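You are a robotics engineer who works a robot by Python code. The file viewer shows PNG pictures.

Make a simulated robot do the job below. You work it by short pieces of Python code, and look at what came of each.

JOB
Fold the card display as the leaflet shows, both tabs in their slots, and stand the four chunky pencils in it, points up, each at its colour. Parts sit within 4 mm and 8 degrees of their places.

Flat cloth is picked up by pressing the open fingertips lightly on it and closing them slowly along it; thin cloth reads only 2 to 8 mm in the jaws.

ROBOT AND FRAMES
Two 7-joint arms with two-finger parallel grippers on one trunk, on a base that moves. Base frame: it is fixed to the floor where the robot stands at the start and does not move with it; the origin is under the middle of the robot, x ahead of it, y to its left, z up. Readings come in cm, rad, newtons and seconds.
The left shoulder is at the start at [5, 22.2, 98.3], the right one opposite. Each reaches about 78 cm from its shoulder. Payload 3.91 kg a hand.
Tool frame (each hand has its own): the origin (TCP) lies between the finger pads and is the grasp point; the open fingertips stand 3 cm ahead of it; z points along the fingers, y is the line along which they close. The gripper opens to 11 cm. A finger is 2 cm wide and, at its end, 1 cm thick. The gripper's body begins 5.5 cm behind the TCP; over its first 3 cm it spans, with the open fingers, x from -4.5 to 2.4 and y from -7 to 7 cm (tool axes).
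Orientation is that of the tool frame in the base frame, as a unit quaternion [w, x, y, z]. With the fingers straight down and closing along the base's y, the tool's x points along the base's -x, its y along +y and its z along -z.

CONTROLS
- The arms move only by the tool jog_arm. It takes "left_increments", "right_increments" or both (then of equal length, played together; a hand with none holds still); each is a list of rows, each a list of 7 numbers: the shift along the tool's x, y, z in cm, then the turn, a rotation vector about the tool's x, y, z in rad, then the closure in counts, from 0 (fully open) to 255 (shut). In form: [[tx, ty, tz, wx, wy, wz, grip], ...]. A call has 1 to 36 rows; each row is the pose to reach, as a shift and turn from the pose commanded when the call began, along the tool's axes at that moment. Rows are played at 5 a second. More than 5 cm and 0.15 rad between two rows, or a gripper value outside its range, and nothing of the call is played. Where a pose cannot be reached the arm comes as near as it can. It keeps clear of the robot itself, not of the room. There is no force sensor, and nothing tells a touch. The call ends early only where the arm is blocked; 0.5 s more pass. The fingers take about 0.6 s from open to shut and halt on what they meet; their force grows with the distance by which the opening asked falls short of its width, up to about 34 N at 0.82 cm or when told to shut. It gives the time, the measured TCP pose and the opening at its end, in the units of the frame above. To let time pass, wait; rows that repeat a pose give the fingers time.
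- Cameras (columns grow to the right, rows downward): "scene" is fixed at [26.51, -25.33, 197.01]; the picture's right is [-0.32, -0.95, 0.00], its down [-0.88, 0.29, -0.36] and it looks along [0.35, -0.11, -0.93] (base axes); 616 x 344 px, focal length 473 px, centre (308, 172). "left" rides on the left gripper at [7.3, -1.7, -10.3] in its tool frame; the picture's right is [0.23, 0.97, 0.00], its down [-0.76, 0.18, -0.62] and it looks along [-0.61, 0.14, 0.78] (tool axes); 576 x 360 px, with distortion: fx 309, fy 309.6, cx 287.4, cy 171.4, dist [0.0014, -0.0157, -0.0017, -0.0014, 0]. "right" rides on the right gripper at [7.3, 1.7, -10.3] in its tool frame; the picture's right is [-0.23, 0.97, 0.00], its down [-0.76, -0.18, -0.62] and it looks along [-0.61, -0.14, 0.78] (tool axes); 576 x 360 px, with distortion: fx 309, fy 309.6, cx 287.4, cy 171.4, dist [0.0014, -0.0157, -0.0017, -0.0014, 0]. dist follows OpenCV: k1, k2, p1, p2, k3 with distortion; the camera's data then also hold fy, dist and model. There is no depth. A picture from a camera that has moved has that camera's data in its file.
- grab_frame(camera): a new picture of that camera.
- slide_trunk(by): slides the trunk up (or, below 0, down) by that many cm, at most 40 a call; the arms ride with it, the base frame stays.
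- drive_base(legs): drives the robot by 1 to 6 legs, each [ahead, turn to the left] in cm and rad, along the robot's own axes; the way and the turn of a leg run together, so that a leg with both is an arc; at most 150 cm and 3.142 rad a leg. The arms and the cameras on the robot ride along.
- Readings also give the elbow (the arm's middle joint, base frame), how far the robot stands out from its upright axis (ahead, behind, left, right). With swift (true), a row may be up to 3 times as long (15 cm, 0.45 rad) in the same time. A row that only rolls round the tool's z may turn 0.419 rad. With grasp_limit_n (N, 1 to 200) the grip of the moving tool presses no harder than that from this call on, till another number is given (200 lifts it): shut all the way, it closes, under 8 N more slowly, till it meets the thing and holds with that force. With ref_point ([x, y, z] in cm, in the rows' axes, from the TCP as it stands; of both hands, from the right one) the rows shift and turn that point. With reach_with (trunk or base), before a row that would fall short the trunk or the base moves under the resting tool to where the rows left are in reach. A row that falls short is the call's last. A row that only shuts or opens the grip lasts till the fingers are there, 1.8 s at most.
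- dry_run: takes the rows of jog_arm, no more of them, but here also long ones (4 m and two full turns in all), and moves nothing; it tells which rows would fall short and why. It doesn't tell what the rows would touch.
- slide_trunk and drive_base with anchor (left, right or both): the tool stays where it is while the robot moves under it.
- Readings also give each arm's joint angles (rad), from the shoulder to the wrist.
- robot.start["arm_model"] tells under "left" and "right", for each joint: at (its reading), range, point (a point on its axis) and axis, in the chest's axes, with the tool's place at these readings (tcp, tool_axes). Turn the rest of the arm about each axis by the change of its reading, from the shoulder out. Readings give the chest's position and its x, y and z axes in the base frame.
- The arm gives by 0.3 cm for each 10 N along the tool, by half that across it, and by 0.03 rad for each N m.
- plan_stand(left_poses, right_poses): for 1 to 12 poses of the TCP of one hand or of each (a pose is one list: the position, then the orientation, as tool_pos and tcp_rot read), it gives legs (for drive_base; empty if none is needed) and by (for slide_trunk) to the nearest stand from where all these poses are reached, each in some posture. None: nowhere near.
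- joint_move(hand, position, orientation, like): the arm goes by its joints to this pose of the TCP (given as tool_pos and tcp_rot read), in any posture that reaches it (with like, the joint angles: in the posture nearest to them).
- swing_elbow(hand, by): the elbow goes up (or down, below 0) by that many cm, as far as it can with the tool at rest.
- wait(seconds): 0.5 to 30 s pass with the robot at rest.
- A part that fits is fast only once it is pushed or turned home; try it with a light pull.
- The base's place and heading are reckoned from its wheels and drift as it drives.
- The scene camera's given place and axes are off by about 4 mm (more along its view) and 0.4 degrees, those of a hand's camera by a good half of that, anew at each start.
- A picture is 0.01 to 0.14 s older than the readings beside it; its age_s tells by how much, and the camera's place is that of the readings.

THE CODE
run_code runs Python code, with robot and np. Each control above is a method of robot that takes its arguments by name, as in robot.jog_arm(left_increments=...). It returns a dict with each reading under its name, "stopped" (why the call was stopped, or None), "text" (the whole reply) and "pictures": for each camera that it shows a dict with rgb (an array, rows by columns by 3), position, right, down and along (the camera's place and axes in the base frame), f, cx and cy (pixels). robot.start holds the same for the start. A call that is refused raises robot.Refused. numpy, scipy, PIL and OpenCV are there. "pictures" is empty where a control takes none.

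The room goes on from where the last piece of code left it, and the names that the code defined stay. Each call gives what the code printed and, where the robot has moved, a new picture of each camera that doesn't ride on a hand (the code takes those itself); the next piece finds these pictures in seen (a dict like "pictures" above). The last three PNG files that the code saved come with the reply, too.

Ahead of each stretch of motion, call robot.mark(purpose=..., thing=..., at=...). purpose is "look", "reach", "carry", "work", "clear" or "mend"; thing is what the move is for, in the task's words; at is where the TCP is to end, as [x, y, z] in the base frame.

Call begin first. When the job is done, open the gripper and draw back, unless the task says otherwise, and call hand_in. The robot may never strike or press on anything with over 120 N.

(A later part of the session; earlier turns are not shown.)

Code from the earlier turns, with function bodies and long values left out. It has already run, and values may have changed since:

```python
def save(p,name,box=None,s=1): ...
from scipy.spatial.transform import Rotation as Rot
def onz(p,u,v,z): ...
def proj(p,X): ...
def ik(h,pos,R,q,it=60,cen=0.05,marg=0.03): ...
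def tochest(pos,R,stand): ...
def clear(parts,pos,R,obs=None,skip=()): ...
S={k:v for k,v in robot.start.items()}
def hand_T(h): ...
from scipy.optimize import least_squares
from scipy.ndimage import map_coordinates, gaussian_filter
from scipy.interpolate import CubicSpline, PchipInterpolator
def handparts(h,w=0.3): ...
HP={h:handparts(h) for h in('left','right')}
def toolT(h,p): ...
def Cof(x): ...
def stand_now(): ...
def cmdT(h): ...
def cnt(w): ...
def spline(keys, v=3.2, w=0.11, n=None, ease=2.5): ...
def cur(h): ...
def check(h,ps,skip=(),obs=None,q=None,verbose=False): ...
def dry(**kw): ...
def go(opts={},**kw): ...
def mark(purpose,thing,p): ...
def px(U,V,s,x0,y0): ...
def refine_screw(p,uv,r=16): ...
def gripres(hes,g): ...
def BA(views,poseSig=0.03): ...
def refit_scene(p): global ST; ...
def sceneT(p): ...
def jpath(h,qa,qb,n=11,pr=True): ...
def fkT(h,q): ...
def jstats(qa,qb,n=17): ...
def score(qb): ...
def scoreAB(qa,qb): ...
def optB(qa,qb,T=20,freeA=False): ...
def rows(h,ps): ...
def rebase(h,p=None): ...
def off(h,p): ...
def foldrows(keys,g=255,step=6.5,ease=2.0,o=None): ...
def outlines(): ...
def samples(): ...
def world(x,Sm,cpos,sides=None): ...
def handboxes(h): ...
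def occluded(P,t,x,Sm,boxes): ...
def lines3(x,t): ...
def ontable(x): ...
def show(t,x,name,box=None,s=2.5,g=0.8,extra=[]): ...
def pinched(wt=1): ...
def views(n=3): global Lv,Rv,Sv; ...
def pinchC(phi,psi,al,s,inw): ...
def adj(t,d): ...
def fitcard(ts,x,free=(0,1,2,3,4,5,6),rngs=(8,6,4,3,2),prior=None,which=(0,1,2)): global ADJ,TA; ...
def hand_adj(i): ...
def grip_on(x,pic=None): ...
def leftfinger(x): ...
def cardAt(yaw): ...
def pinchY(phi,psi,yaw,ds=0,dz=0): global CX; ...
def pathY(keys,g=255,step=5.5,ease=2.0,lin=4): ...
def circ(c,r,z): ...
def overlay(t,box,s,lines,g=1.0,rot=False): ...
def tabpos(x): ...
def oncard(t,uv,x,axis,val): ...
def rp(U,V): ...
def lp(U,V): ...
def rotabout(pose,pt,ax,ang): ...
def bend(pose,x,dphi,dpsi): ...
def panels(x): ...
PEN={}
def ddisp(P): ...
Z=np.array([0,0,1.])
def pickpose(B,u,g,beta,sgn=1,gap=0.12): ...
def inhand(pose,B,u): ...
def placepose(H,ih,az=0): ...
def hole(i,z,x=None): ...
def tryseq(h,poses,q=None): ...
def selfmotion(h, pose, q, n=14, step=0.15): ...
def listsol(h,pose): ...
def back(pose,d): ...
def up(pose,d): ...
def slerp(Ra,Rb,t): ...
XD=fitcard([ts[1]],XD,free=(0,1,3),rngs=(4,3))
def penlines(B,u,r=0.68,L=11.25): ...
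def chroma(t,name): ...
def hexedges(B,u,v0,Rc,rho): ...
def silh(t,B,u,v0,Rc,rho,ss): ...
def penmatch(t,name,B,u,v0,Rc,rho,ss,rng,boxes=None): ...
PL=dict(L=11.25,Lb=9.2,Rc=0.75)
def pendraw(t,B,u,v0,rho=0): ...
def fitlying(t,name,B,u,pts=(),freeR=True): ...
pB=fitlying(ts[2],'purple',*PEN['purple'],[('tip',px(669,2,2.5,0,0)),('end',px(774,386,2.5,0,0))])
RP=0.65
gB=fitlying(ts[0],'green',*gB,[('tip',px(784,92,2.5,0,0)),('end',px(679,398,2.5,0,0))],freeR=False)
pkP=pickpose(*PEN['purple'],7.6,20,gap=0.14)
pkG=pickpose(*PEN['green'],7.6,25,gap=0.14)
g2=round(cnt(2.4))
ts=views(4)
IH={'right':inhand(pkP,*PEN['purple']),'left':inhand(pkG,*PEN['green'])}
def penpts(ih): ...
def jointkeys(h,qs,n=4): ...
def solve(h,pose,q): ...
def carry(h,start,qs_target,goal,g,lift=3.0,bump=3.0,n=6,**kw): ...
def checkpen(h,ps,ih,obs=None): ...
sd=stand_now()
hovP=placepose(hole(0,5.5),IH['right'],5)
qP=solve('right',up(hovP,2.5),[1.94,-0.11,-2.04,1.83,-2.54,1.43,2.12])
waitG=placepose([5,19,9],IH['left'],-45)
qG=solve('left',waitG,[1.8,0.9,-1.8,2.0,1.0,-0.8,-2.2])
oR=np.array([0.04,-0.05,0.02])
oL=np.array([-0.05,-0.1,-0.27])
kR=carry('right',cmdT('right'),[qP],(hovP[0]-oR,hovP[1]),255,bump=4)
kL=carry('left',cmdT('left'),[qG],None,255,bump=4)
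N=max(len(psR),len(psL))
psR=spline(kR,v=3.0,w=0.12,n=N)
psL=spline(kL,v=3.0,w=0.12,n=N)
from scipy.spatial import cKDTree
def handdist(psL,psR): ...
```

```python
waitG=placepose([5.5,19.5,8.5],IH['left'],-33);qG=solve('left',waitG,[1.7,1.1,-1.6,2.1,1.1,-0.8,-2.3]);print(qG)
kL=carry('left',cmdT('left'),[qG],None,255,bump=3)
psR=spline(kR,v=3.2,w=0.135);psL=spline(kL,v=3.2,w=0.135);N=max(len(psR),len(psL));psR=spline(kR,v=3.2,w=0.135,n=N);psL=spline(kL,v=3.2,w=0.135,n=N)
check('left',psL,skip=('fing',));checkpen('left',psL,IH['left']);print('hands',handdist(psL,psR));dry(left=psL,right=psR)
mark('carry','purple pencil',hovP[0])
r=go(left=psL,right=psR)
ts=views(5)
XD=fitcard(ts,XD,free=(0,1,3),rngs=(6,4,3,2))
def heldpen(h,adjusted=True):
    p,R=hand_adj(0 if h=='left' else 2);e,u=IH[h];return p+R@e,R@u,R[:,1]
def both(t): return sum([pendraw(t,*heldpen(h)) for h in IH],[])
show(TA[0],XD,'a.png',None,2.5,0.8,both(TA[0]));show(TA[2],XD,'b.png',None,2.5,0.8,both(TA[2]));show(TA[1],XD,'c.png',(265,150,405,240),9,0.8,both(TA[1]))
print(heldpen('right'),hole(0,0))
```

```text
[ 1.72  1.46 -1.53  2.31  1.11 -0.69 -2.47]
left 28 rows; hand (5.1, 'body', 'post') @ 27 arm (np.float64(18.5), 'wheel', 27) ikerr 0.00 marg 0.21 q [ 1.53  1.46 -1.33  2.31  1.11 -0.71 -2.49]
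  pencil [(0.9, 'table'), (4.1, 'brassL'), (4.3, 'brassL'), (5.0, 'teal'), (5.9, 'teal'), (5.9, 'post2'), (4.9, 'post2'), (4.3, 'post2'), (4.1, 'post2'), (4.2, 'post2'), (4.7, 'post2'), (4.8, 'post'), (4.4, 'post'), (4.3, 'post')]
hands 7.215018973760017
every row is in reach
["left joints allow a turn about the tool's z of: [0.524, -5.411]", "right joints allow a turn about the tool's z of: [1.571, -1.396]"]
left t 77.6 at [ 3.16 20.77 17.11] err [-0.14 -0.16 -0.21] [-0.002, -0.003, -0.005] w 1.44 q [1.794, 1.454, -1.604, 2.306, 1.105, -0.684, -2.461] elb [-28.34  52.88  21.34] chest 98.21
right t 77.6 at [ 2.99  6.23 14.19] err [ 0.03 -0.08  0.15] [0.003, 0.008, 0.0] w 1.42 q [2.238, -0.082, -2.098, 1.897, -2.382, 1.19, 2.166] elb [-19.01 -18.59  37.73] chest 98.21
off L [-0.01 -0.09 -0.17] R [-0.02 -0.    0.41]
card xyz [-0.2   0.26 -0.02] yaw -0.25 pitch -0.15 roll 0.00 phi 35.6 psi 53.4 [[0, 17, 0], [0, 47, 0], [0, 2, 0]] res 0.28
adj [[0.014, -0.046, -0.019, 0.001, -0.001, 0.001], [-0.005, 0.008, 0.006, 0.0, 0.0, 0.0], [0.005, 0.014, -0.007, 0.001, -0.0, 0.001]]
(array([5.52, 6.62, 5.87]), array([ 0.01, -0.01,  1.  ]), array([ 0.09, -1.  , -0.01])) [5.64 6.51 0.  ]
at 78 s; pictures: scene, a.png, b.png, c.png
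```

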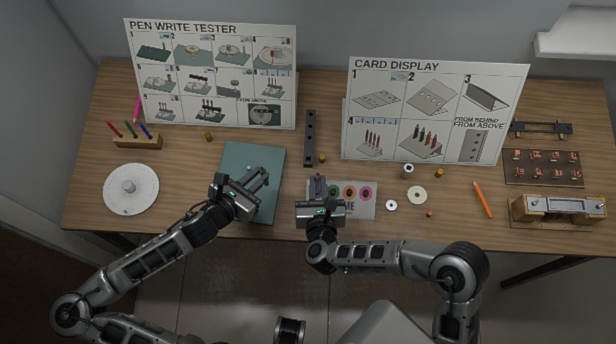

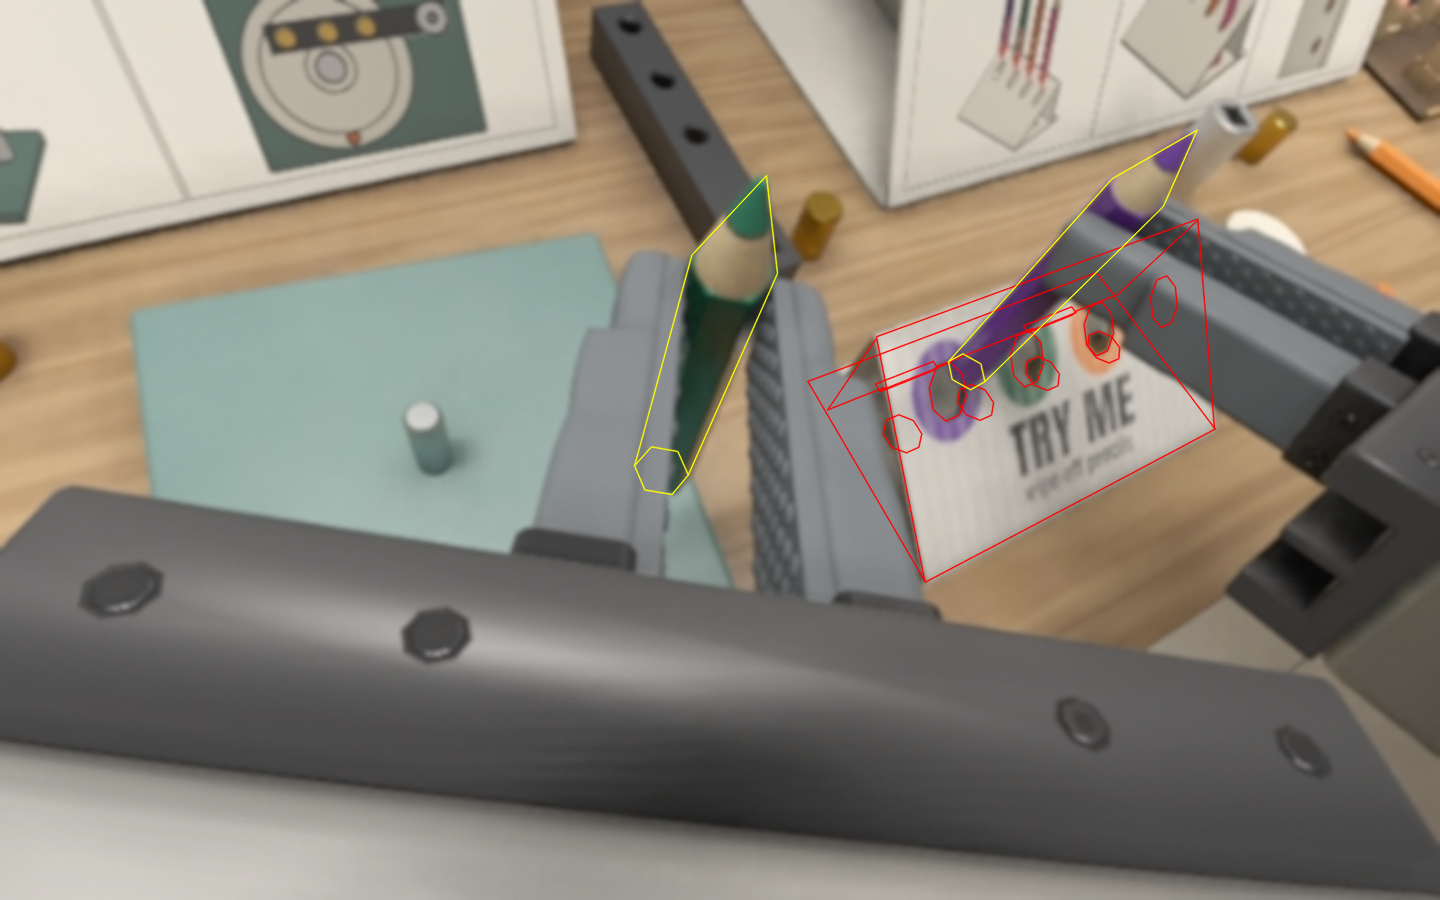

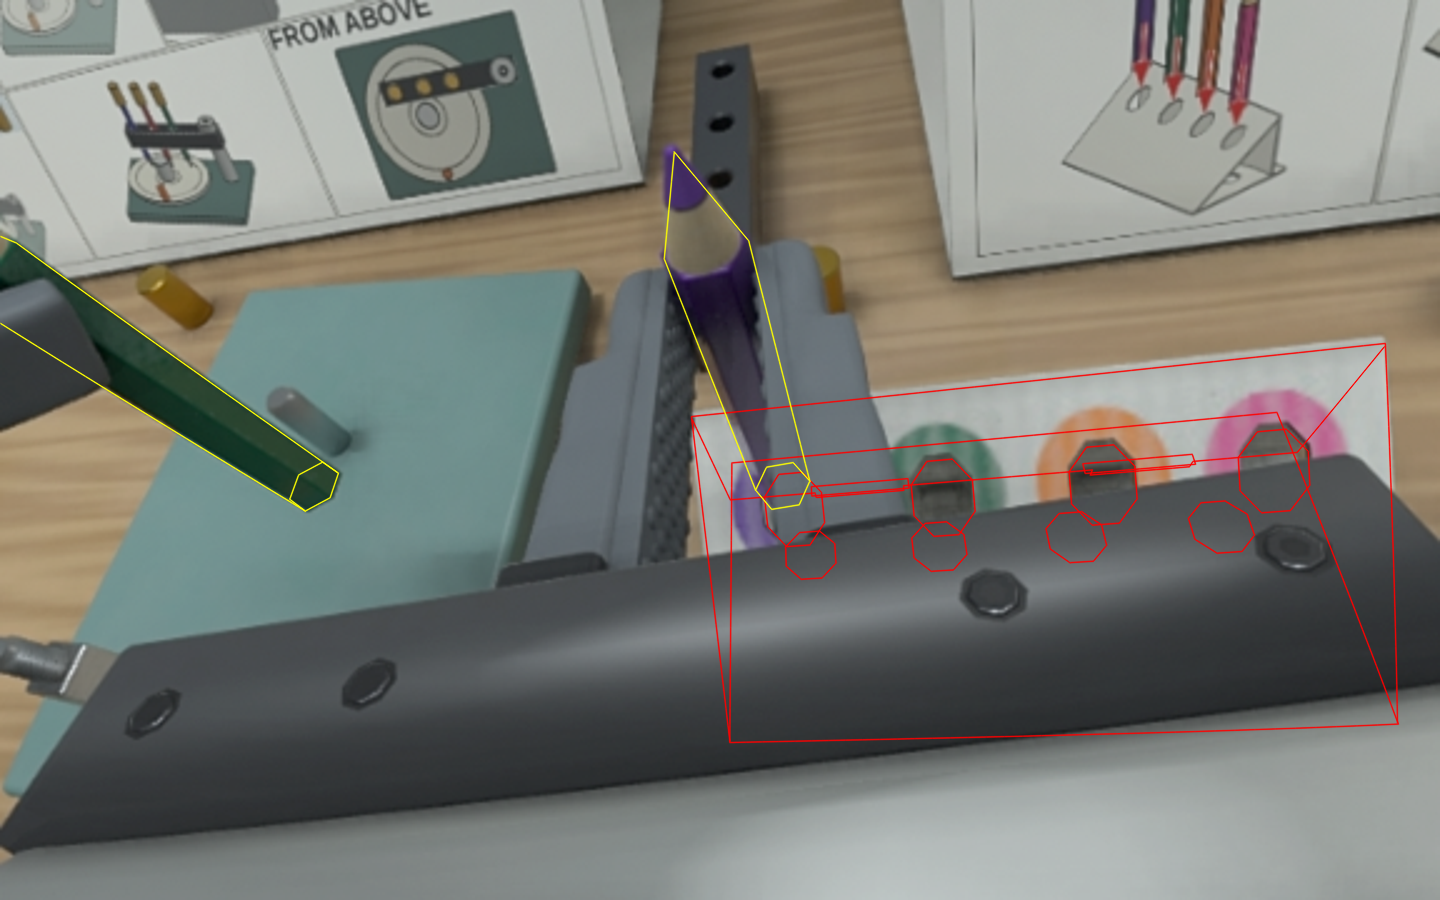

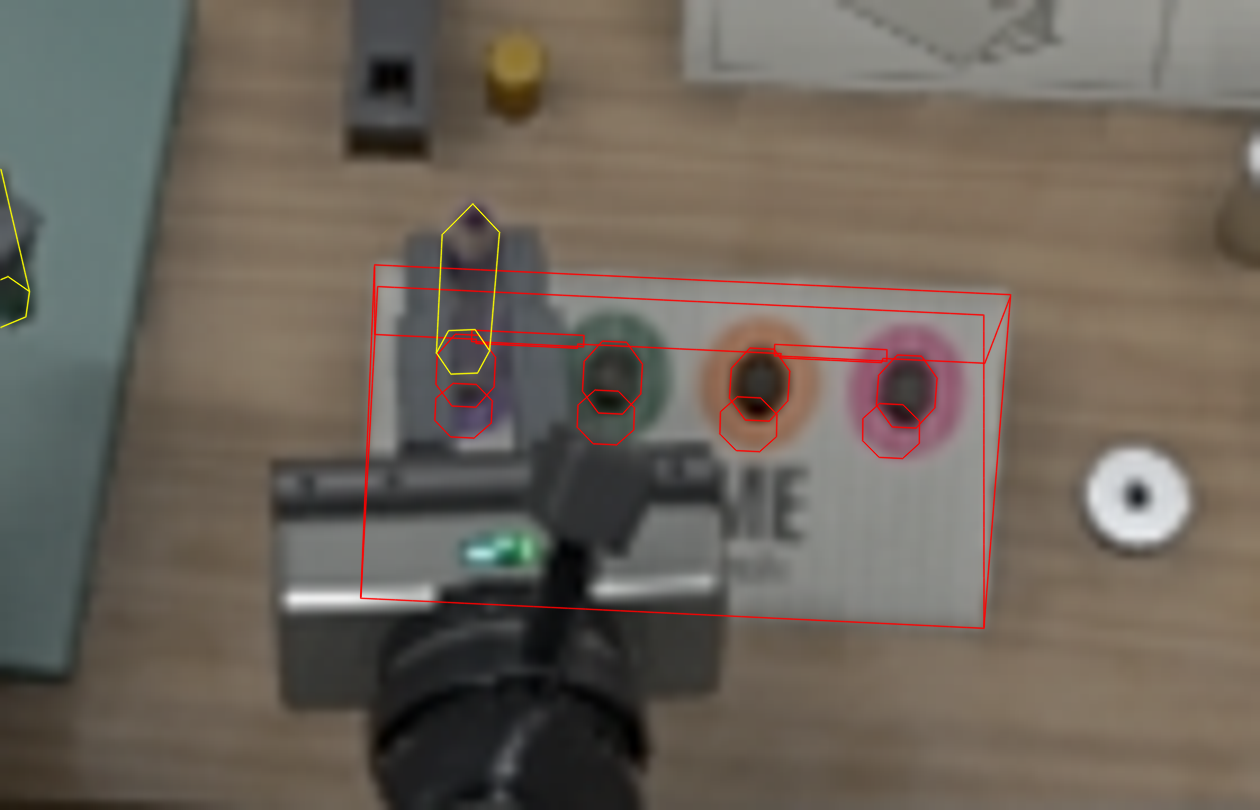

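```python
def handboxes(h):
    p,R=hand_T(h);w=S[h+'_grip_width'];sg=1 if h=='right' else -1
    try: p,R=toolT(h,Lv if h=='left' else Rv)
    except Exception: pass
    B=[((-1.15,w/2-.05,-.2),(1.15,w/2+1.3,3.15)),((-1.15,-w/2-1.3,-.2),(1.15,-w/2+.05,3.15)),((-1.2,w/2-.05,-6),(1.2,w/2+2.05,0)),((-1.2,-w/2-2.05,-6),(1.2,-w/2+.05,0)),((-2.6,-5.9,-11),(2.47,5.9,-5.85)),((-4.5,-4.5,-24),(4.5,4.5,-11))]
    out=[(p,R,np.array(a),np.array(b),h,False) for a,b in B]+[(p,R,np.array((2,sg*1.9-2,-13.5)),np.array((10.3,sg*1.9+2,-9)),h,True)]
    return out+(PENBOX if h=='left' else [])
PENBOX=[]
def penbox(B,u):
    v=np.cross(u,[0.3,1,0]);v/=np.linalg.norm(v);return (B,np.stack([v,np.cross(u,v),u],1),np.array([-.9,-.9,-.1]),np.array([.9,.9,11.4]),'pen',False)
STAND={}
def fitdisp(ts,rngs=(4,3,2,2)):
    global PENBOX,XD
    PENBOX=[penbox(*b[:2]) for b in STAND.values()]
    for h,(e,u) in IH.items(): p,R=toolT(h,Lv if h=='left' else Rv);PENBOX.append(penbox(p+R@e,R@u))
    XD=fitcard(ts,XD,free=(0,1,3),rngs=rngs,which=(1,));PENBOX=[]
def tipof(t,name,B,u):
    # the point's pixel: farthest pixel of the coloured lead along the projected axis
    a=proj(t,[B+u*(PL['L']-.7),B+u*PL['L']]);d=a[1]-a[0];Lp=np.linalg.norm(d);d/=Lp;n=np.array([-d[1],d[0]]);g=chroma(t,name);o=0 if 'dist' in t else -.5
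    s=np.arange(-Lp*.9,Lp*.9,.25);w=np.arange(-6,6.01,.25);Q=a[1]+s[:,None,None]*d+w[None,:,None]*n+o;v=map_coordinates(g,[Q[...,1],Q[...,0]],order=1,mode='nearest')
    m_=v.max(1);lo=np.median(v[-4:]);hi=m_[:len(s)//3].max();k=np.nonzero(m_>(lo+hi)/2)[0].max();row=np.clip(v[max(0,k-10):k].mean(0)-(lo+hi)/2,0,None)
    return a[1]+s[k]*d+(row@w/row.sum())*n
def fitheld(h,name,use=(0,2),tips=()):
    p,R=hand_adj(0 if h=='left' else 2);e,ut=IH[h];yt=np.array([0,1.,0]);f_=np.cross(ut,yt);f_*=np.sign(f_[2]);ss=np.linspace(.4,8.8,30);z=np.zeros(5);boxes=handboxes('left')+handboxes('right')
    def mk(z):
        u=ut+z[3]*f_+z[4]*yt;u/=np.linalg.norm(u);G_=e+7.6*ut+z[0]*f_+z[1]*yt+z[2]*ut;return p+R@(G_-7.6*u),R@u,R[:,1],PL['Rc'],0
    TP=[(TA[i],tipof(TA[i],name,*mk(z)[:2])) for i in tips]
    for rng in(4,3,2):
        M=[(TA[i],penmatch(TA[i],name,*mk(z),ss,rng,boxes)) for i in use]
        def f(z):
            res=[]
            for t,Mi in M:
                for (sg,P,n),(ok,m_,nn) in zip(silh(t,*mk(z),ss),Mi):res+=list(((proj(t,P)-m_)*nn).sum(1)[ok]*.7)
            for t,uv in TP: res+=list(2*(proj(t,mk(z)[0]+mk(z)[1]*(PL['L']+.05))[0]-uv))
            return np.r_[res,z/np.array([.15,.07,.2,.01,.007])]
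        r=least_squares(f,z,loss='soft_l1',f_scale=.8);z=r.x
    B,u=mk(z)[:2];print(name,'in-hand change',z.round(3).tolist(),[[int(a[0].sum()) for a in Mi] for t,Mi in M],'end',B,'axis',u.round(4).tolist());return B,u,R[:,1]
fitdisp(ts)
pp_=fitheld('right','purple',(0,),(0,2));print('hole',hole(0,0))
gg_=fitheld('left','green',(2,),(0,))
show(TA[0],XD,'a.png',(340,30,510,200),6.5,0.9,pendraw(TA[0],*pp_));show(TA[2],XD,'b.png',(240,40,576,240),4.3,0.8,pendraw(TA[2],*pp_));save(overlay(TA[0],(340,30,510,200),6.5,[],0.9),'c.png')
```

```text
card xyz [-0.21  0.25 -0.02] yaw -0.09 pitch -0.15 roll 0.00 phi 35.6 psi 53.4 [[0, 15, 0], [0, 47, 0], [0, 20, 0]] res 0.38
adj [[0.021, -0.044, -0.007, 0.0, -0.002, 0.001], [-0.006, 0.014, 0.006, 0.0, 0.0, 0.0], [0.004, -0.01, -0.172, 0.002, 0.003, -0.001]]
purple in-hand change [0.018, -0.047, 0.031, 0.005, -0.002] [[21, 1]] end [5.44 6.62 5.71] axis [0.0146, -0.0036, 0.9999]
hole [5.62 6.52 0.  ]
green in-hand change [0.007, -0.046, -0.136, -0.002, -0.0] [[19, 27]] end [ 5.6  19.37  8.21] axis [-0.0046, 0.0028, 1.0]
at 78 s; pictures: a.png, b.png, c.png
```

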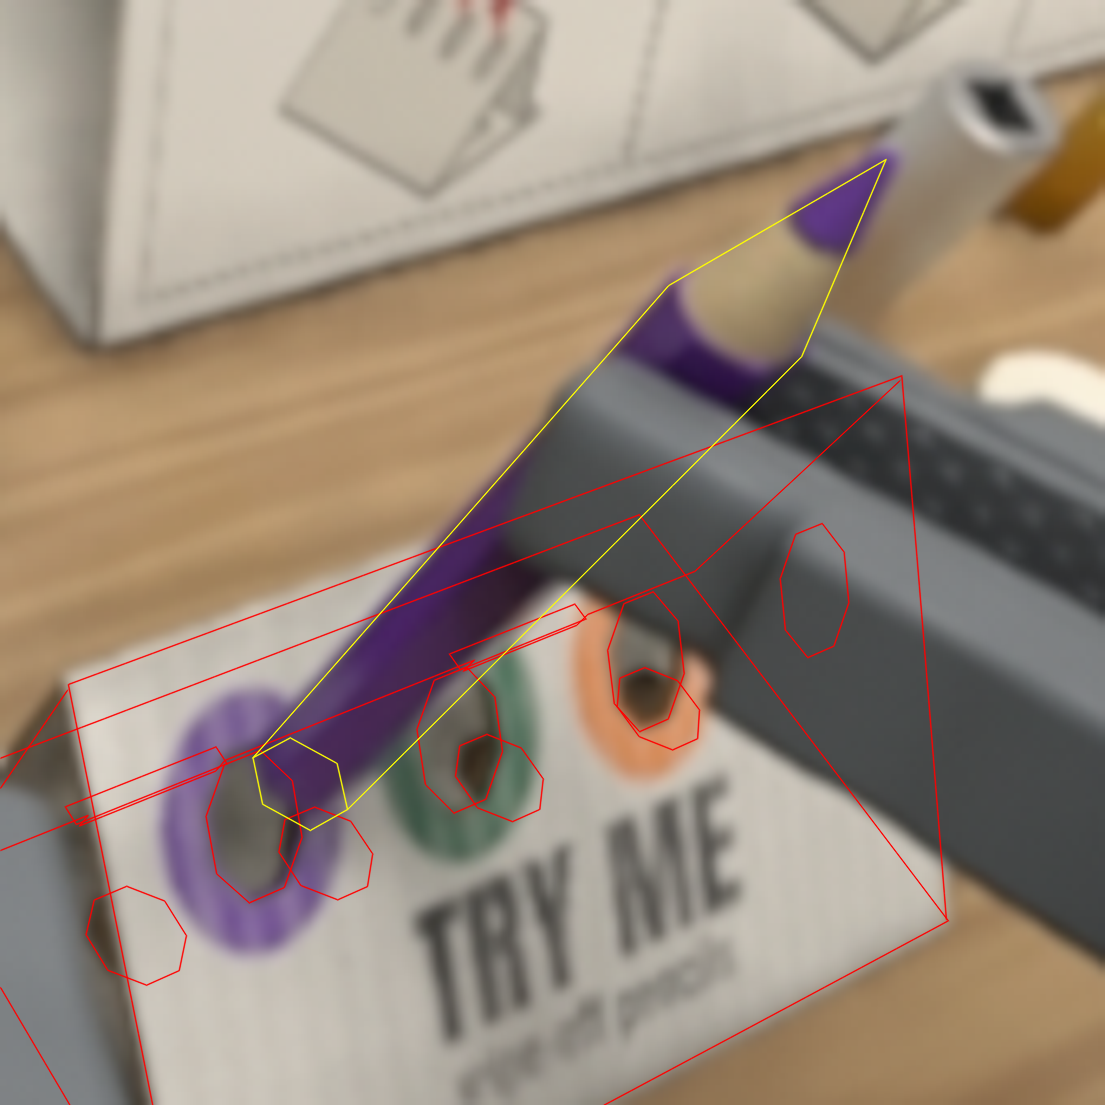

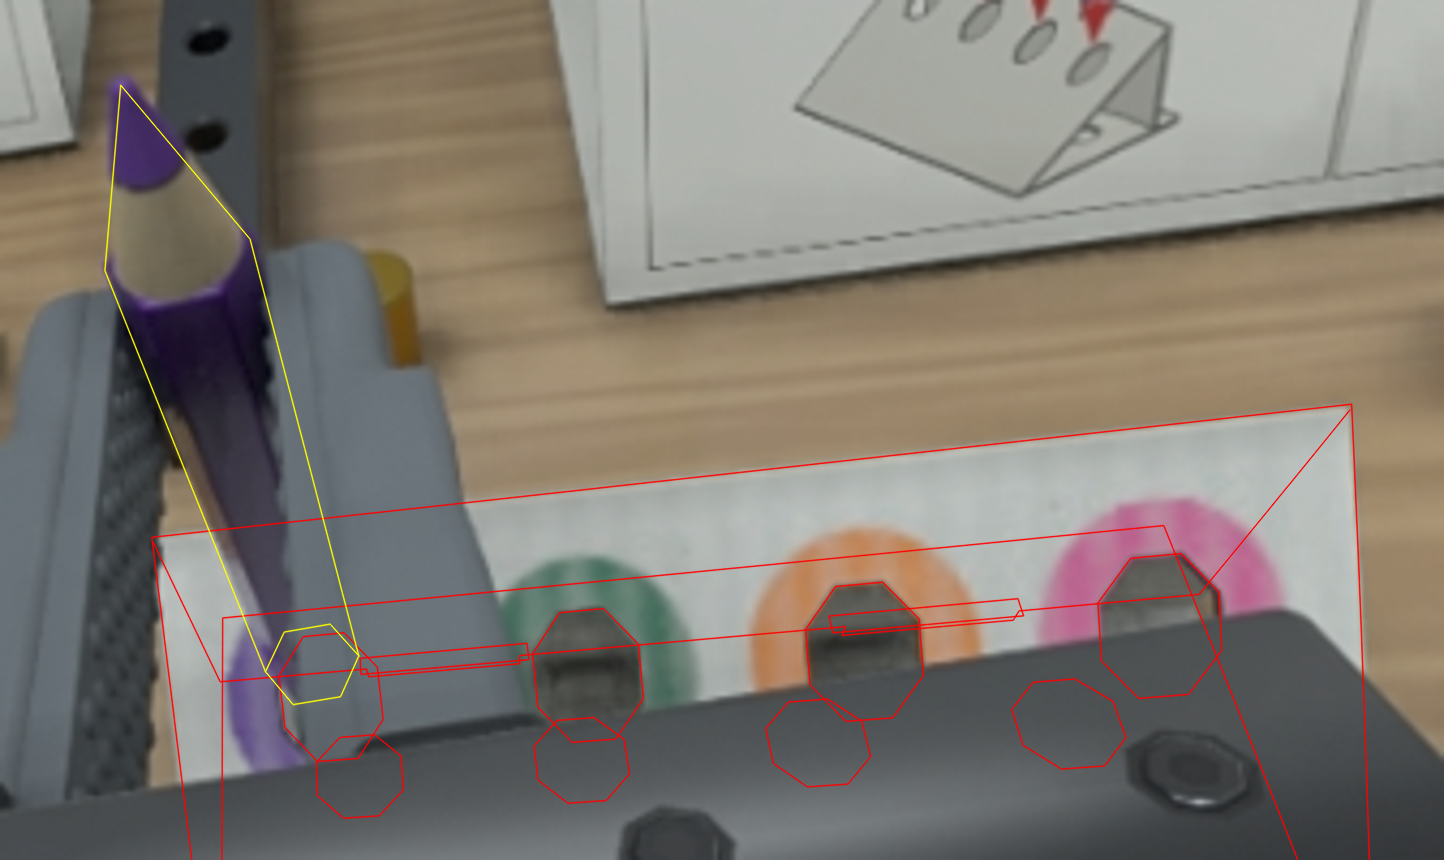

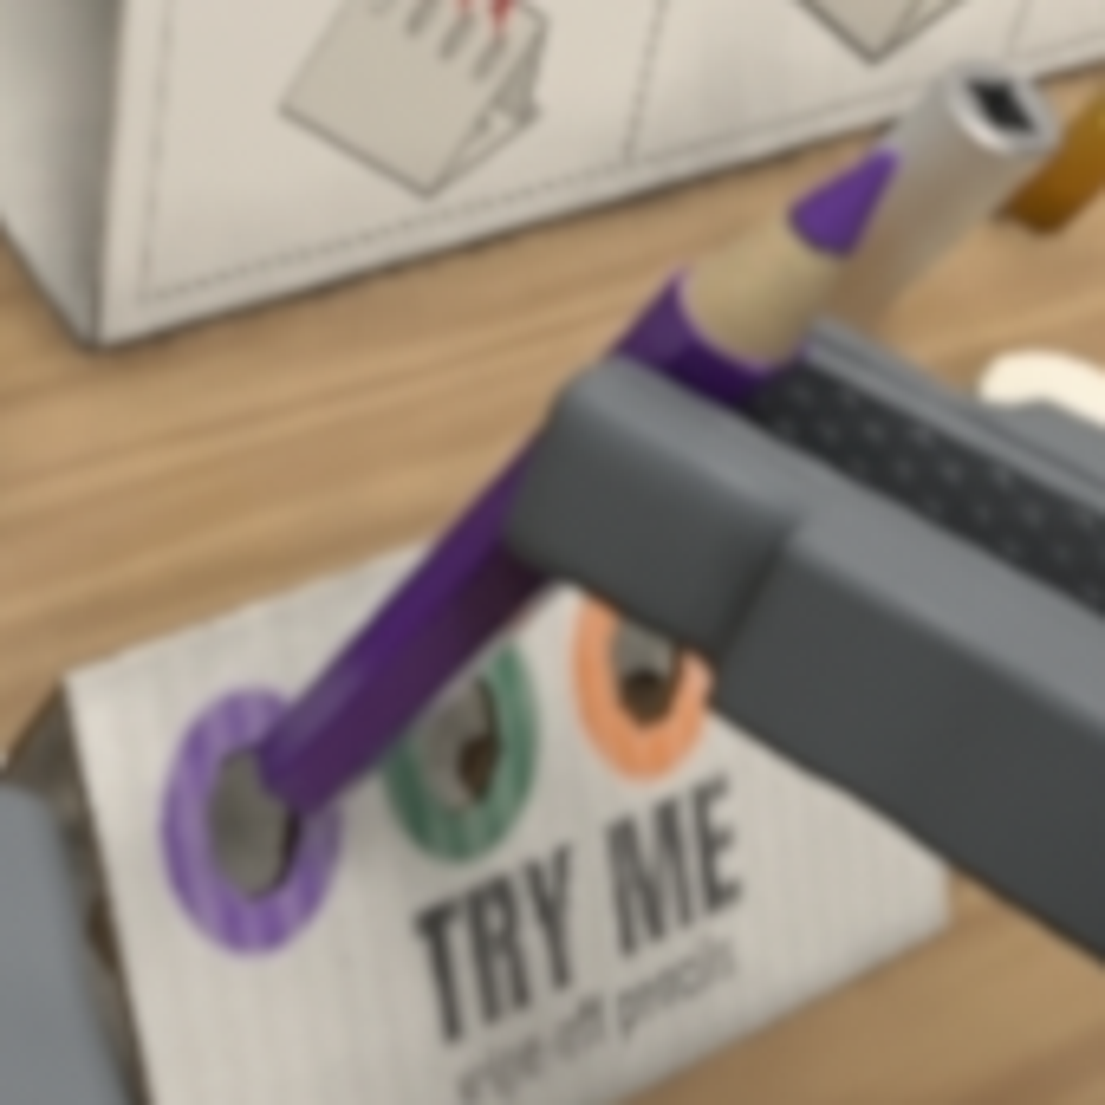

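```python
import inspect
print(pp_, gg_)
print(cmdT('right'), cur('right'))
print(IH)
```

```text
(array([5.44, 6.62, 5.71]), array([ 0.01, -0.  ,  1.  ]), array([ 0.09, -1.  , -0.01])) (array([ 5.6 , 19.37,  8.21]), array([-0.,  0.,  1.]), array([-0.55, -0.84, -0.  ]))
(array([ 2.96,  6.31, 14.04]), array([[ 0.34,  0.09,  0.94],
       [ 0.03, -1.  ,  0.08],
       [ 0.94,  0.  , -0.34]])) (array([ 2.96,  6.31, 14.04]), array([[ 0.34,  0.09,  0.94],
       [ 0.03, -1.  ,  0.08],
       [ 0.94,  0.  , -0.34]]), 255.0)
{'right': (array([-7.14,  0.  ,  5.41]), array([ 0.94,  0.  , -0.34])), 'left': (array([-6.89, -0.  ,  6.1 ]), array([ 0.91, -0.  , -0.42]))}
at 78 s; pictures: none, as the robot has not moved
```

```python
def corrected(h,B,u,Bt,ut=Z):
    p,R=cmdT(h);ax=np.cross(u,ut);dR=Rot.from_rotvec(ax).as_matrix()
    return Bt+dR@(p-B),dR@R
B,u,_=pp_
tgt=hole(0,4.75)+np.array([-0.07,0,0])
g1=corrected('right',B,u,tgt);mid=corrected('right',B,u,tgt+Z*0.55)
ps=spline([cur('right'),(*mid,255),(*g1,255)],n=4)
for a in ps:print(a[0])
mark('carry','purple pencil',g1[0]-Z*4.75)
go(dict(grasp_limit_n=20),right=ps)
ts=views(3);fitdisp(ts)
pp_=fitheld('right','purple',use=(0,2))
print(hole(0,0))
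```

```text
[ 2.96  6.29 13.95]
[ 2.96  6.24 13.59]
[ 2.96  6.24 13.18]
[ 2.96  6.24 13.05]
["right joints allow a turn about the tool's z of: [1.396, -1.222]"]
right t 78.8 at [ 3.16  6.15 13.13] err [ 0.2  -0.09  0.08] [0.009, 0.003, 0.003] w 1.42 q [2.208, -0.093, -2.121, 1.902, -2.433, 1.216, 2.203] elb [-18.8  -18.02  36.88] chest 98.21
off L [-0.   -0.06 -0.18] R [ 0.11 -0.13  0.15]
card xyz [-0.14  0.23 -0.02] yaw -0.37 pitch -0.15 roll 0.00 phi 35.6 psi 53.4 [[0, 11, 0], [0, 51, 0], [0, 19, 0]] res 0.36
adj [[0.031, -0.032, 0.011, -0.001, -0.002, 0.002], [0.012, -0.0, 0.017, -0.0, -0.0, 0.0], [-0.08, 0.033, -0.043, 0.002, 0.004, -0.002]]
purple in-hand change [0.036, 0.011, 0.0, -0.005, -0.0] [[21, 3], [4, 0]] end [5.73 6.45 4.6 ] axis [-0.0137, -0.009, 0.9999]
[5.72 6.47 0.  ]
at 79 s; pictures: scene
```

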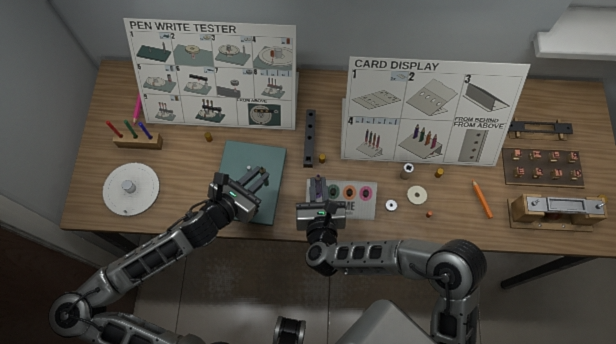

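```python
def zoom(i,P,name,half=45,s=8,extra=[],draw=True):
    uv=proj(TA[i],np.array([P]))[0];box=(int(uv[0]-half*1.3),int(uv[1]-half),int(uv[0]+half*1.3),int(uv[1]+half))
    if draw: show(TA[i],XD,name,box,s,0.8,extra)
    else: save(overlay(TA[i],box,s,[],0.8),name)
zoom(0,hole(0,4.6),'a.png',40,9,draw=False)
zoom(0,hole(0,4.6),'b.png',40,9,pendraw(TA[0],*pp_))
zoom(2,hole(0,4.6),'c.png',70,6,pendraw(TA[2],*pp_))
```

```text
at 79 s; pictures: a.png, b.png, c.png
```

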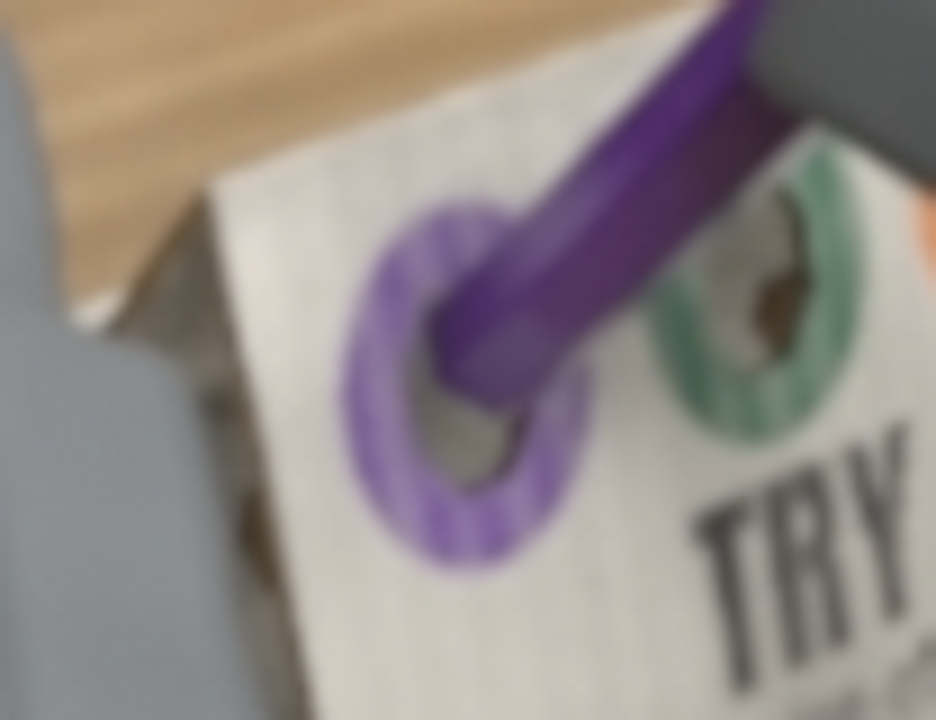

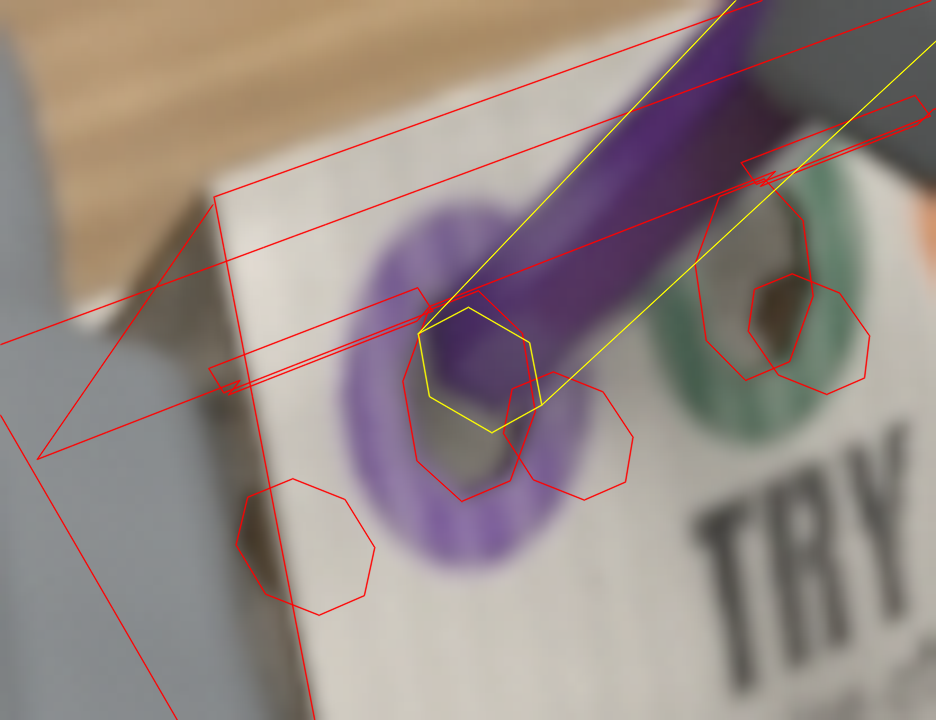

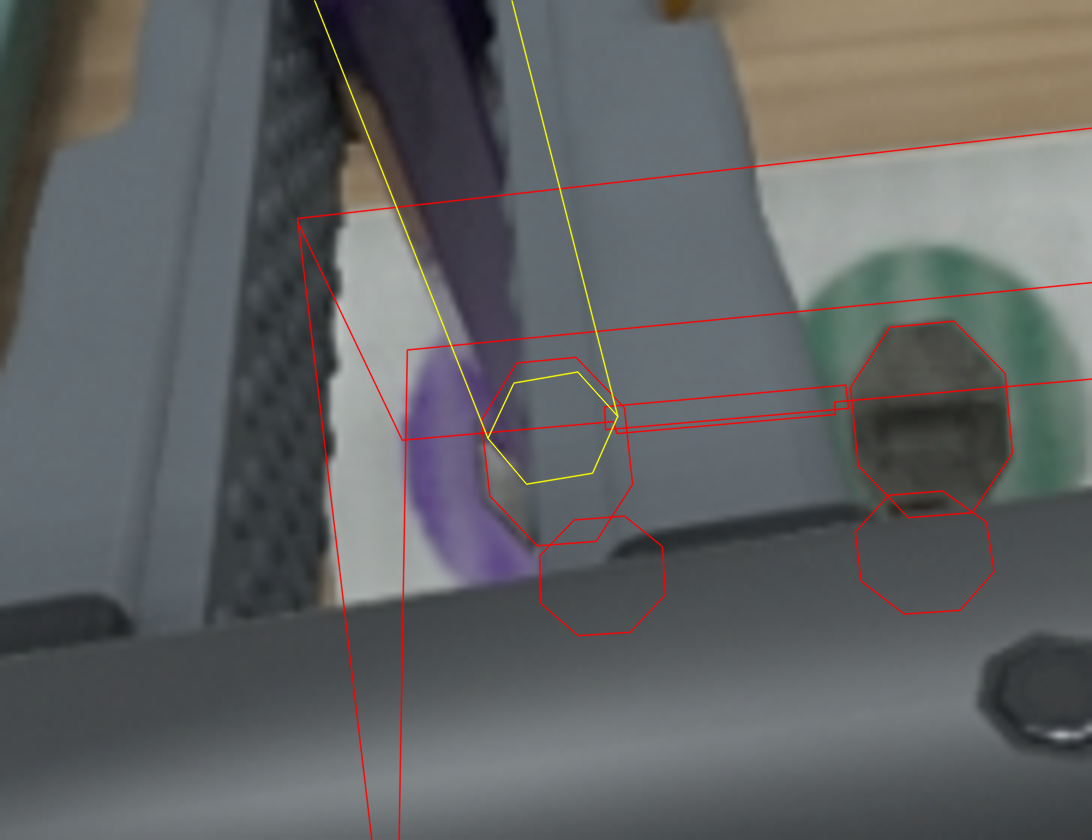

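```python
uv=proj(TA[2],np.array([hole(0,4.6)]))[0];box=(int(uv[0]-35),int(uv[1]-35),int(uv[0]+35),int(uv[1]+35));print(box)
save(overlay(TA[2],box,12,[],0.55),'a.png')
save(overlay(TA[2],None,2,[],0.8),'b.png')
save(overlay(TA[0],None,2,[],0.8),'c.png')
```

```text
(277, 157, 347, 227)
at 79 s; pictures: a.png, b.png, c.png
```

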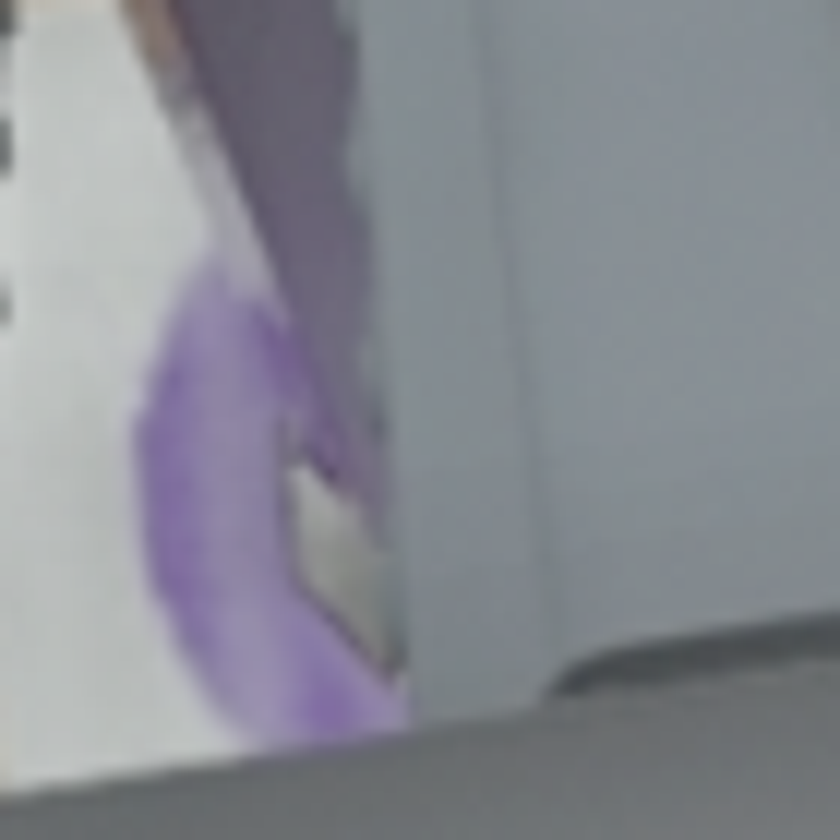

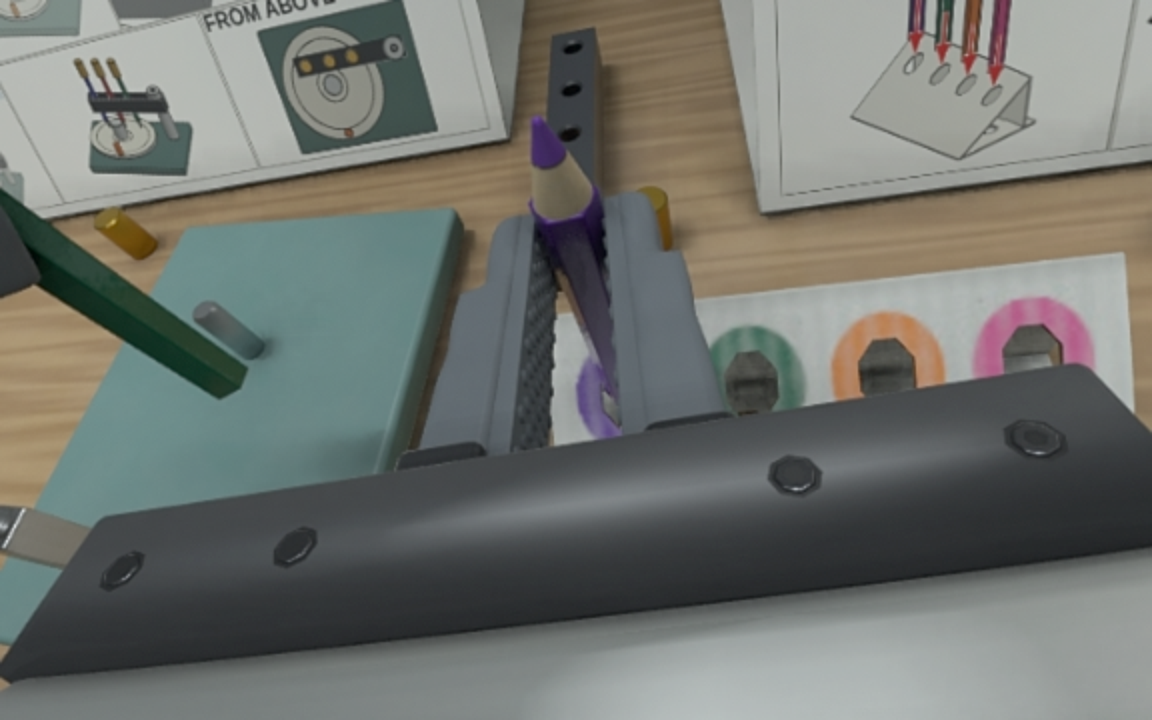

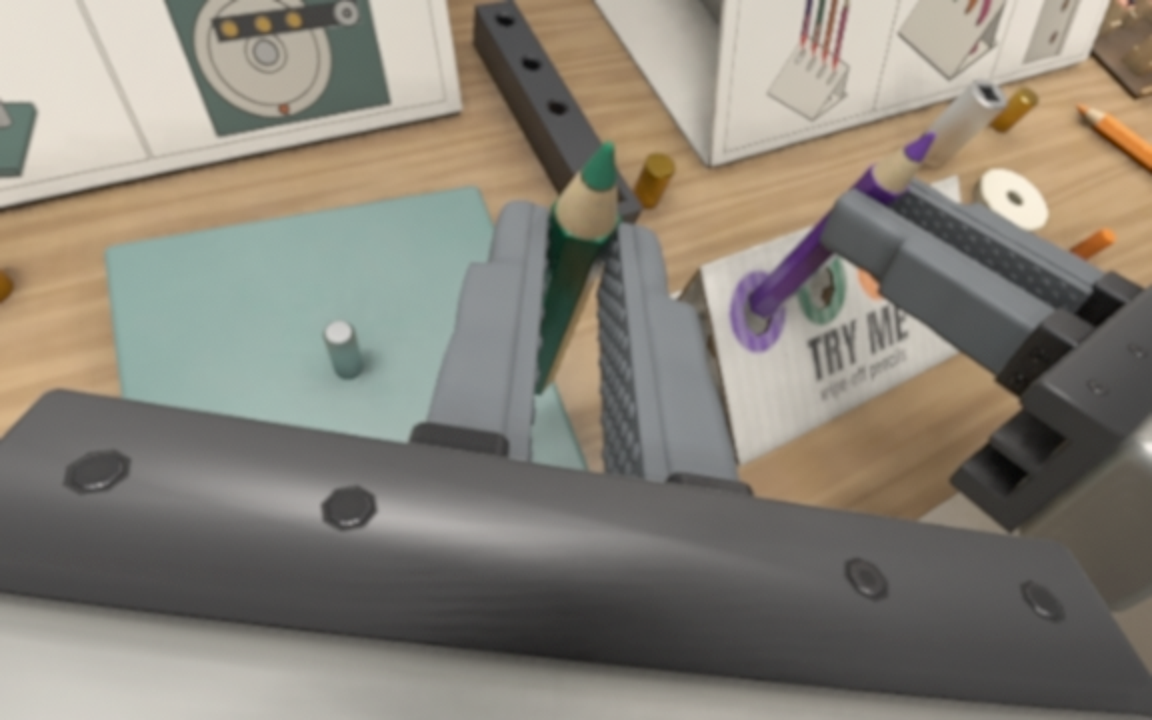

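```python
B,u,_=pp_
p,R=cmdT('right');g1=(p+np.array([-0.04,0.0,-1.4]),R)
ps=spline([cur('right'),(*g1,255)],n=4)
go(dict(grasp_limit_n=20),right=ps)
ts=views(3);fitdisp(ts)
pp_=fitheld('right','purple',use=(0,2),tips=(0,2))
print(hole(0,0))
zoom(0,hole(0,4.6),'a.png',40,9,draw=False)
zoom(0,hole(0,4.6),'b.png',40,9,pendraw(TA[0],*pp_))
zoom(2,hole(0,4.6),'c.png',70,6,pendraw(TA[2],*pp_))
```

```text
["right joints allow a turn about the tool's z of: [1.396, -1.047]"]
right t 79.9 at [ 3.03  6.14 11.83] err [ 0.12 -0.1   0.18] [0.009, 0.003, 0.003] w 1.42 q [2.176, -0.106, -2.138, 1.902, -2.464, 1.234, 2.229] elb [-18.25 -17.95  36.16] chest 98.21
off L [-0.02 -0.07 -0.18] R [-0.02  0.01  0.25]
card xyz [-0.16  0.25 -0.02] yaw -0.65 pitch -0.15 roll 0.00 phi 35.6 psi 53.4 [[0, 8, 0], [0, 53, 0], [0, 19, 0]] res 0.42
adj [[0.03, -0.028, 0.011, -0.001, -0.002, 0.002], [-0.006, 0.019, 0.011, 0.0, 0.0, 0.0], [-0.007, -0.046, -0.109, 0.001, 0.003, -0.001]]
purple in-hand change [0.059, -0.016, 0.036, -0.003, -0.001] [[17, 8], [10, 0]] end [5.66 6.51 3.28] axis [-0.0134, -0.0061, 0.9999]
[5.74 6.47 0.  ]
at 80 s; pictures: scene, a.png, b.png, c.png
```

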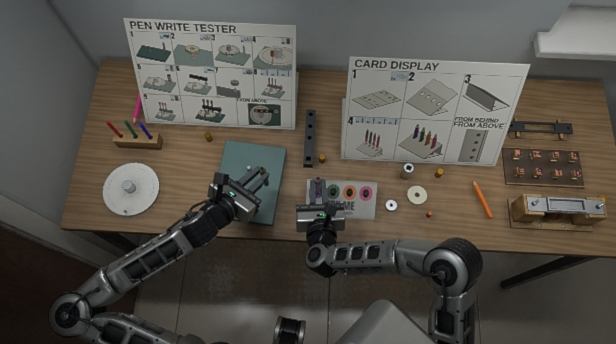

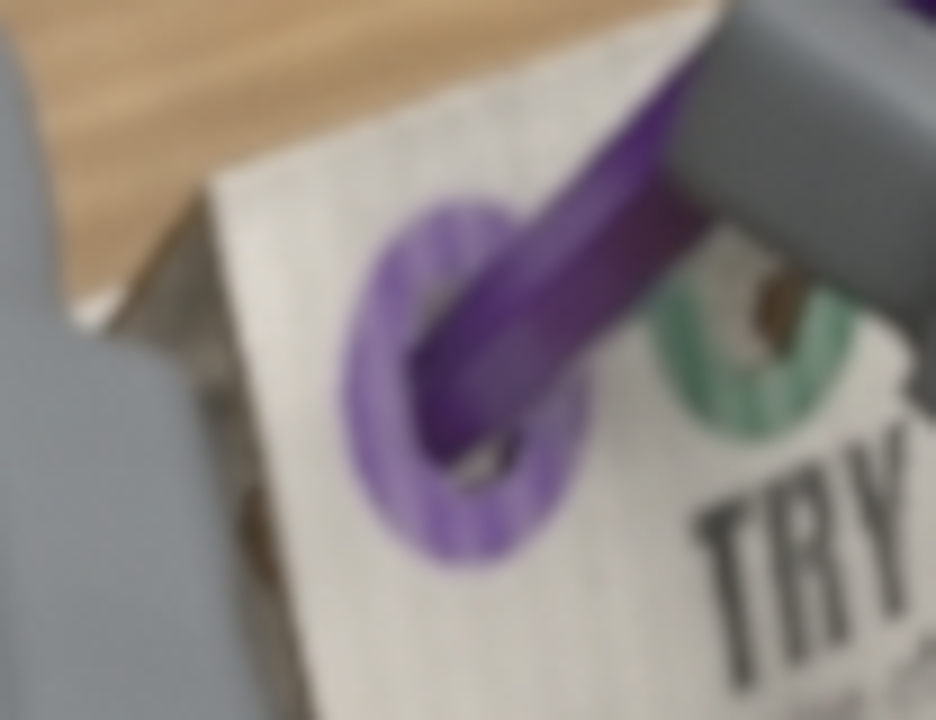

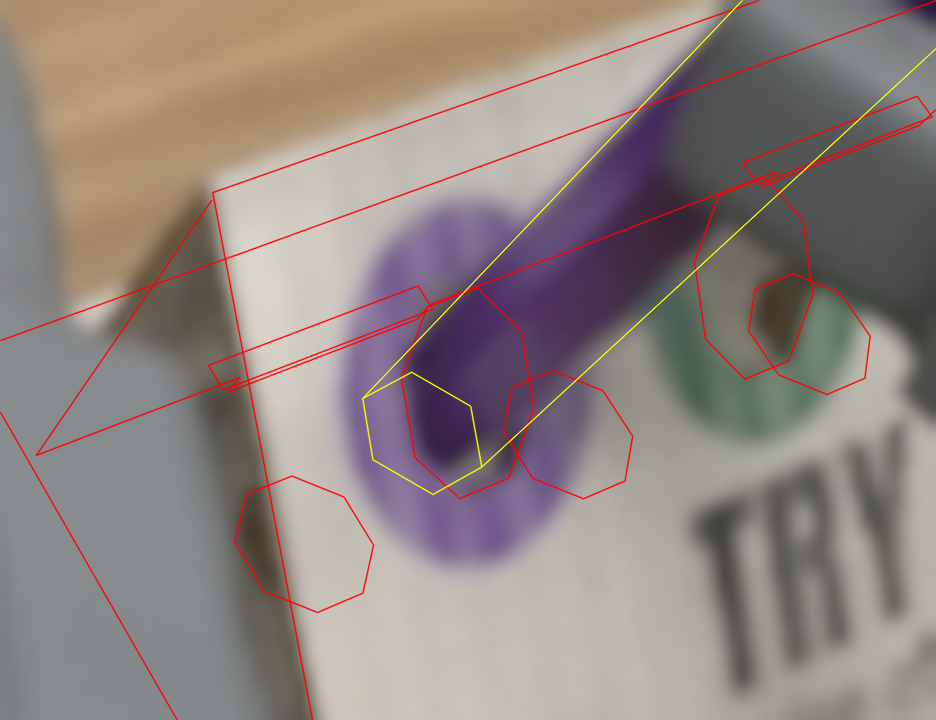

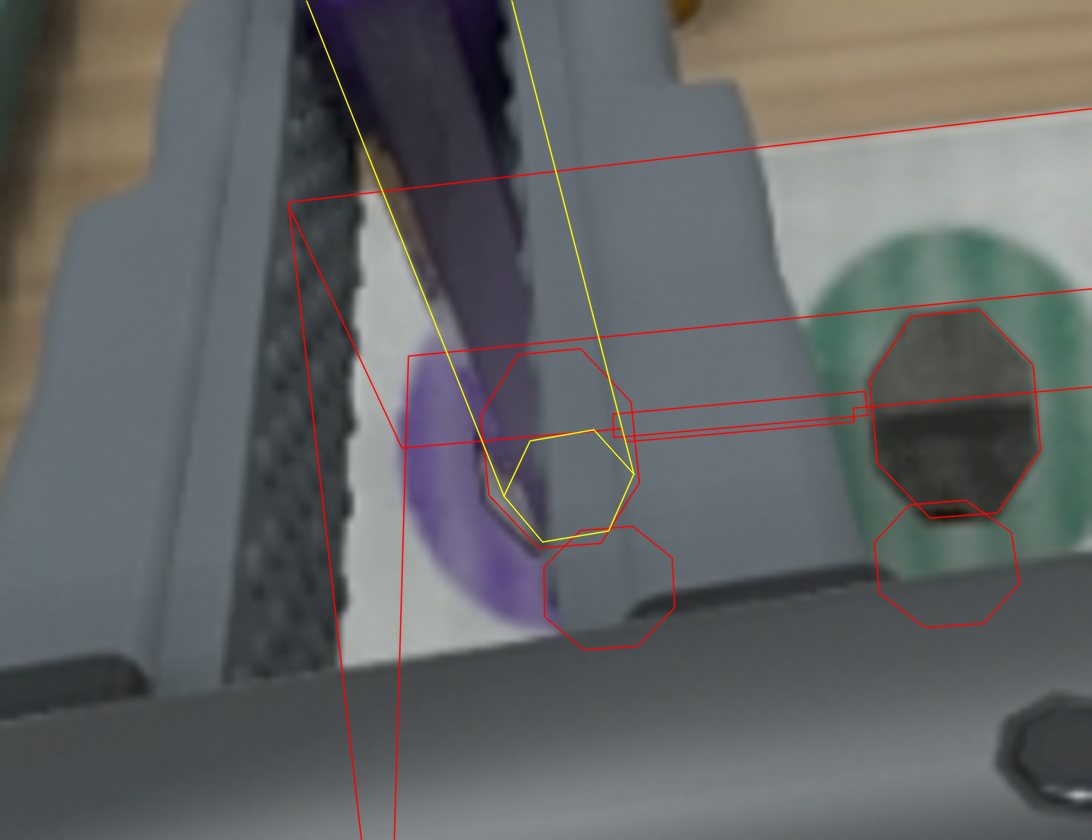

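```python
B,u,_=pp_
g1=corrected('right',B,u,np.array([B[0]+0.02,B[1],0.06]))
ps=spline([cur('right'),(*g1,255)],v=1.0,n=6)
go(dict(grasp_limit_n=20),right=ps)
ts=views(3);fitdisp(ts)
pp_=fitheld('right','purple',use=(0,2),tips=(0,2))
print(hole(0,0))
zoom(0,hole(0,3),'a.png',40,9,draw=False)
zoom(0,hole(0,3),'b.png',40,9,pendraw(TA[0],*pp_))
zoom(2,hole(0,4.6),'c.png',70,6,pendraw(TA[2],*pp_))
```

```text
["right joints allow a turn about the tool's z of: [1.222, -0.873]"]
right t 81.3 at [3.07 6.22 8.68] err [ 0.02 -0.07  0.21] [0.006, -0.006, 0.0] w 1.42 q [2.114, -0.15, -2.189, 1.88, -2.515, 1.25, 2.274] elb [-17.3  -16.8   34.14] chest 98.19
off L [-0.02 -0.07 -0.17] R [0.05 0.01 0.21]
card xyz [-0.15  0.19 -0.02] yaw -0.45 pitch -0.15 roll 0.00 phi 35.6 psi 53.4 [[0, 30, 0], [0, 57, 0], [0, 20, 0]] res 0.39
adj [[-0.003, -0.06, -0.021, 0.002, -0.003, 0.0], [0.006, 0.018, 0.013, 0.0, -0.0, 0.0], [-0.021, -0.011, -0.11, 0.002, 0.003, -0.001]]
purple in-hand change [-0.011, -0.035, 0.058, 0.007, -0.004] [[4, 1], [5, 0]] end [5.64 6.51 0.06] axis [0.0036, 0.008, 1.0]
[5.72 6.43 0.  ]
at 81 s; pictures: scene, a.png, b.png, c.png
```

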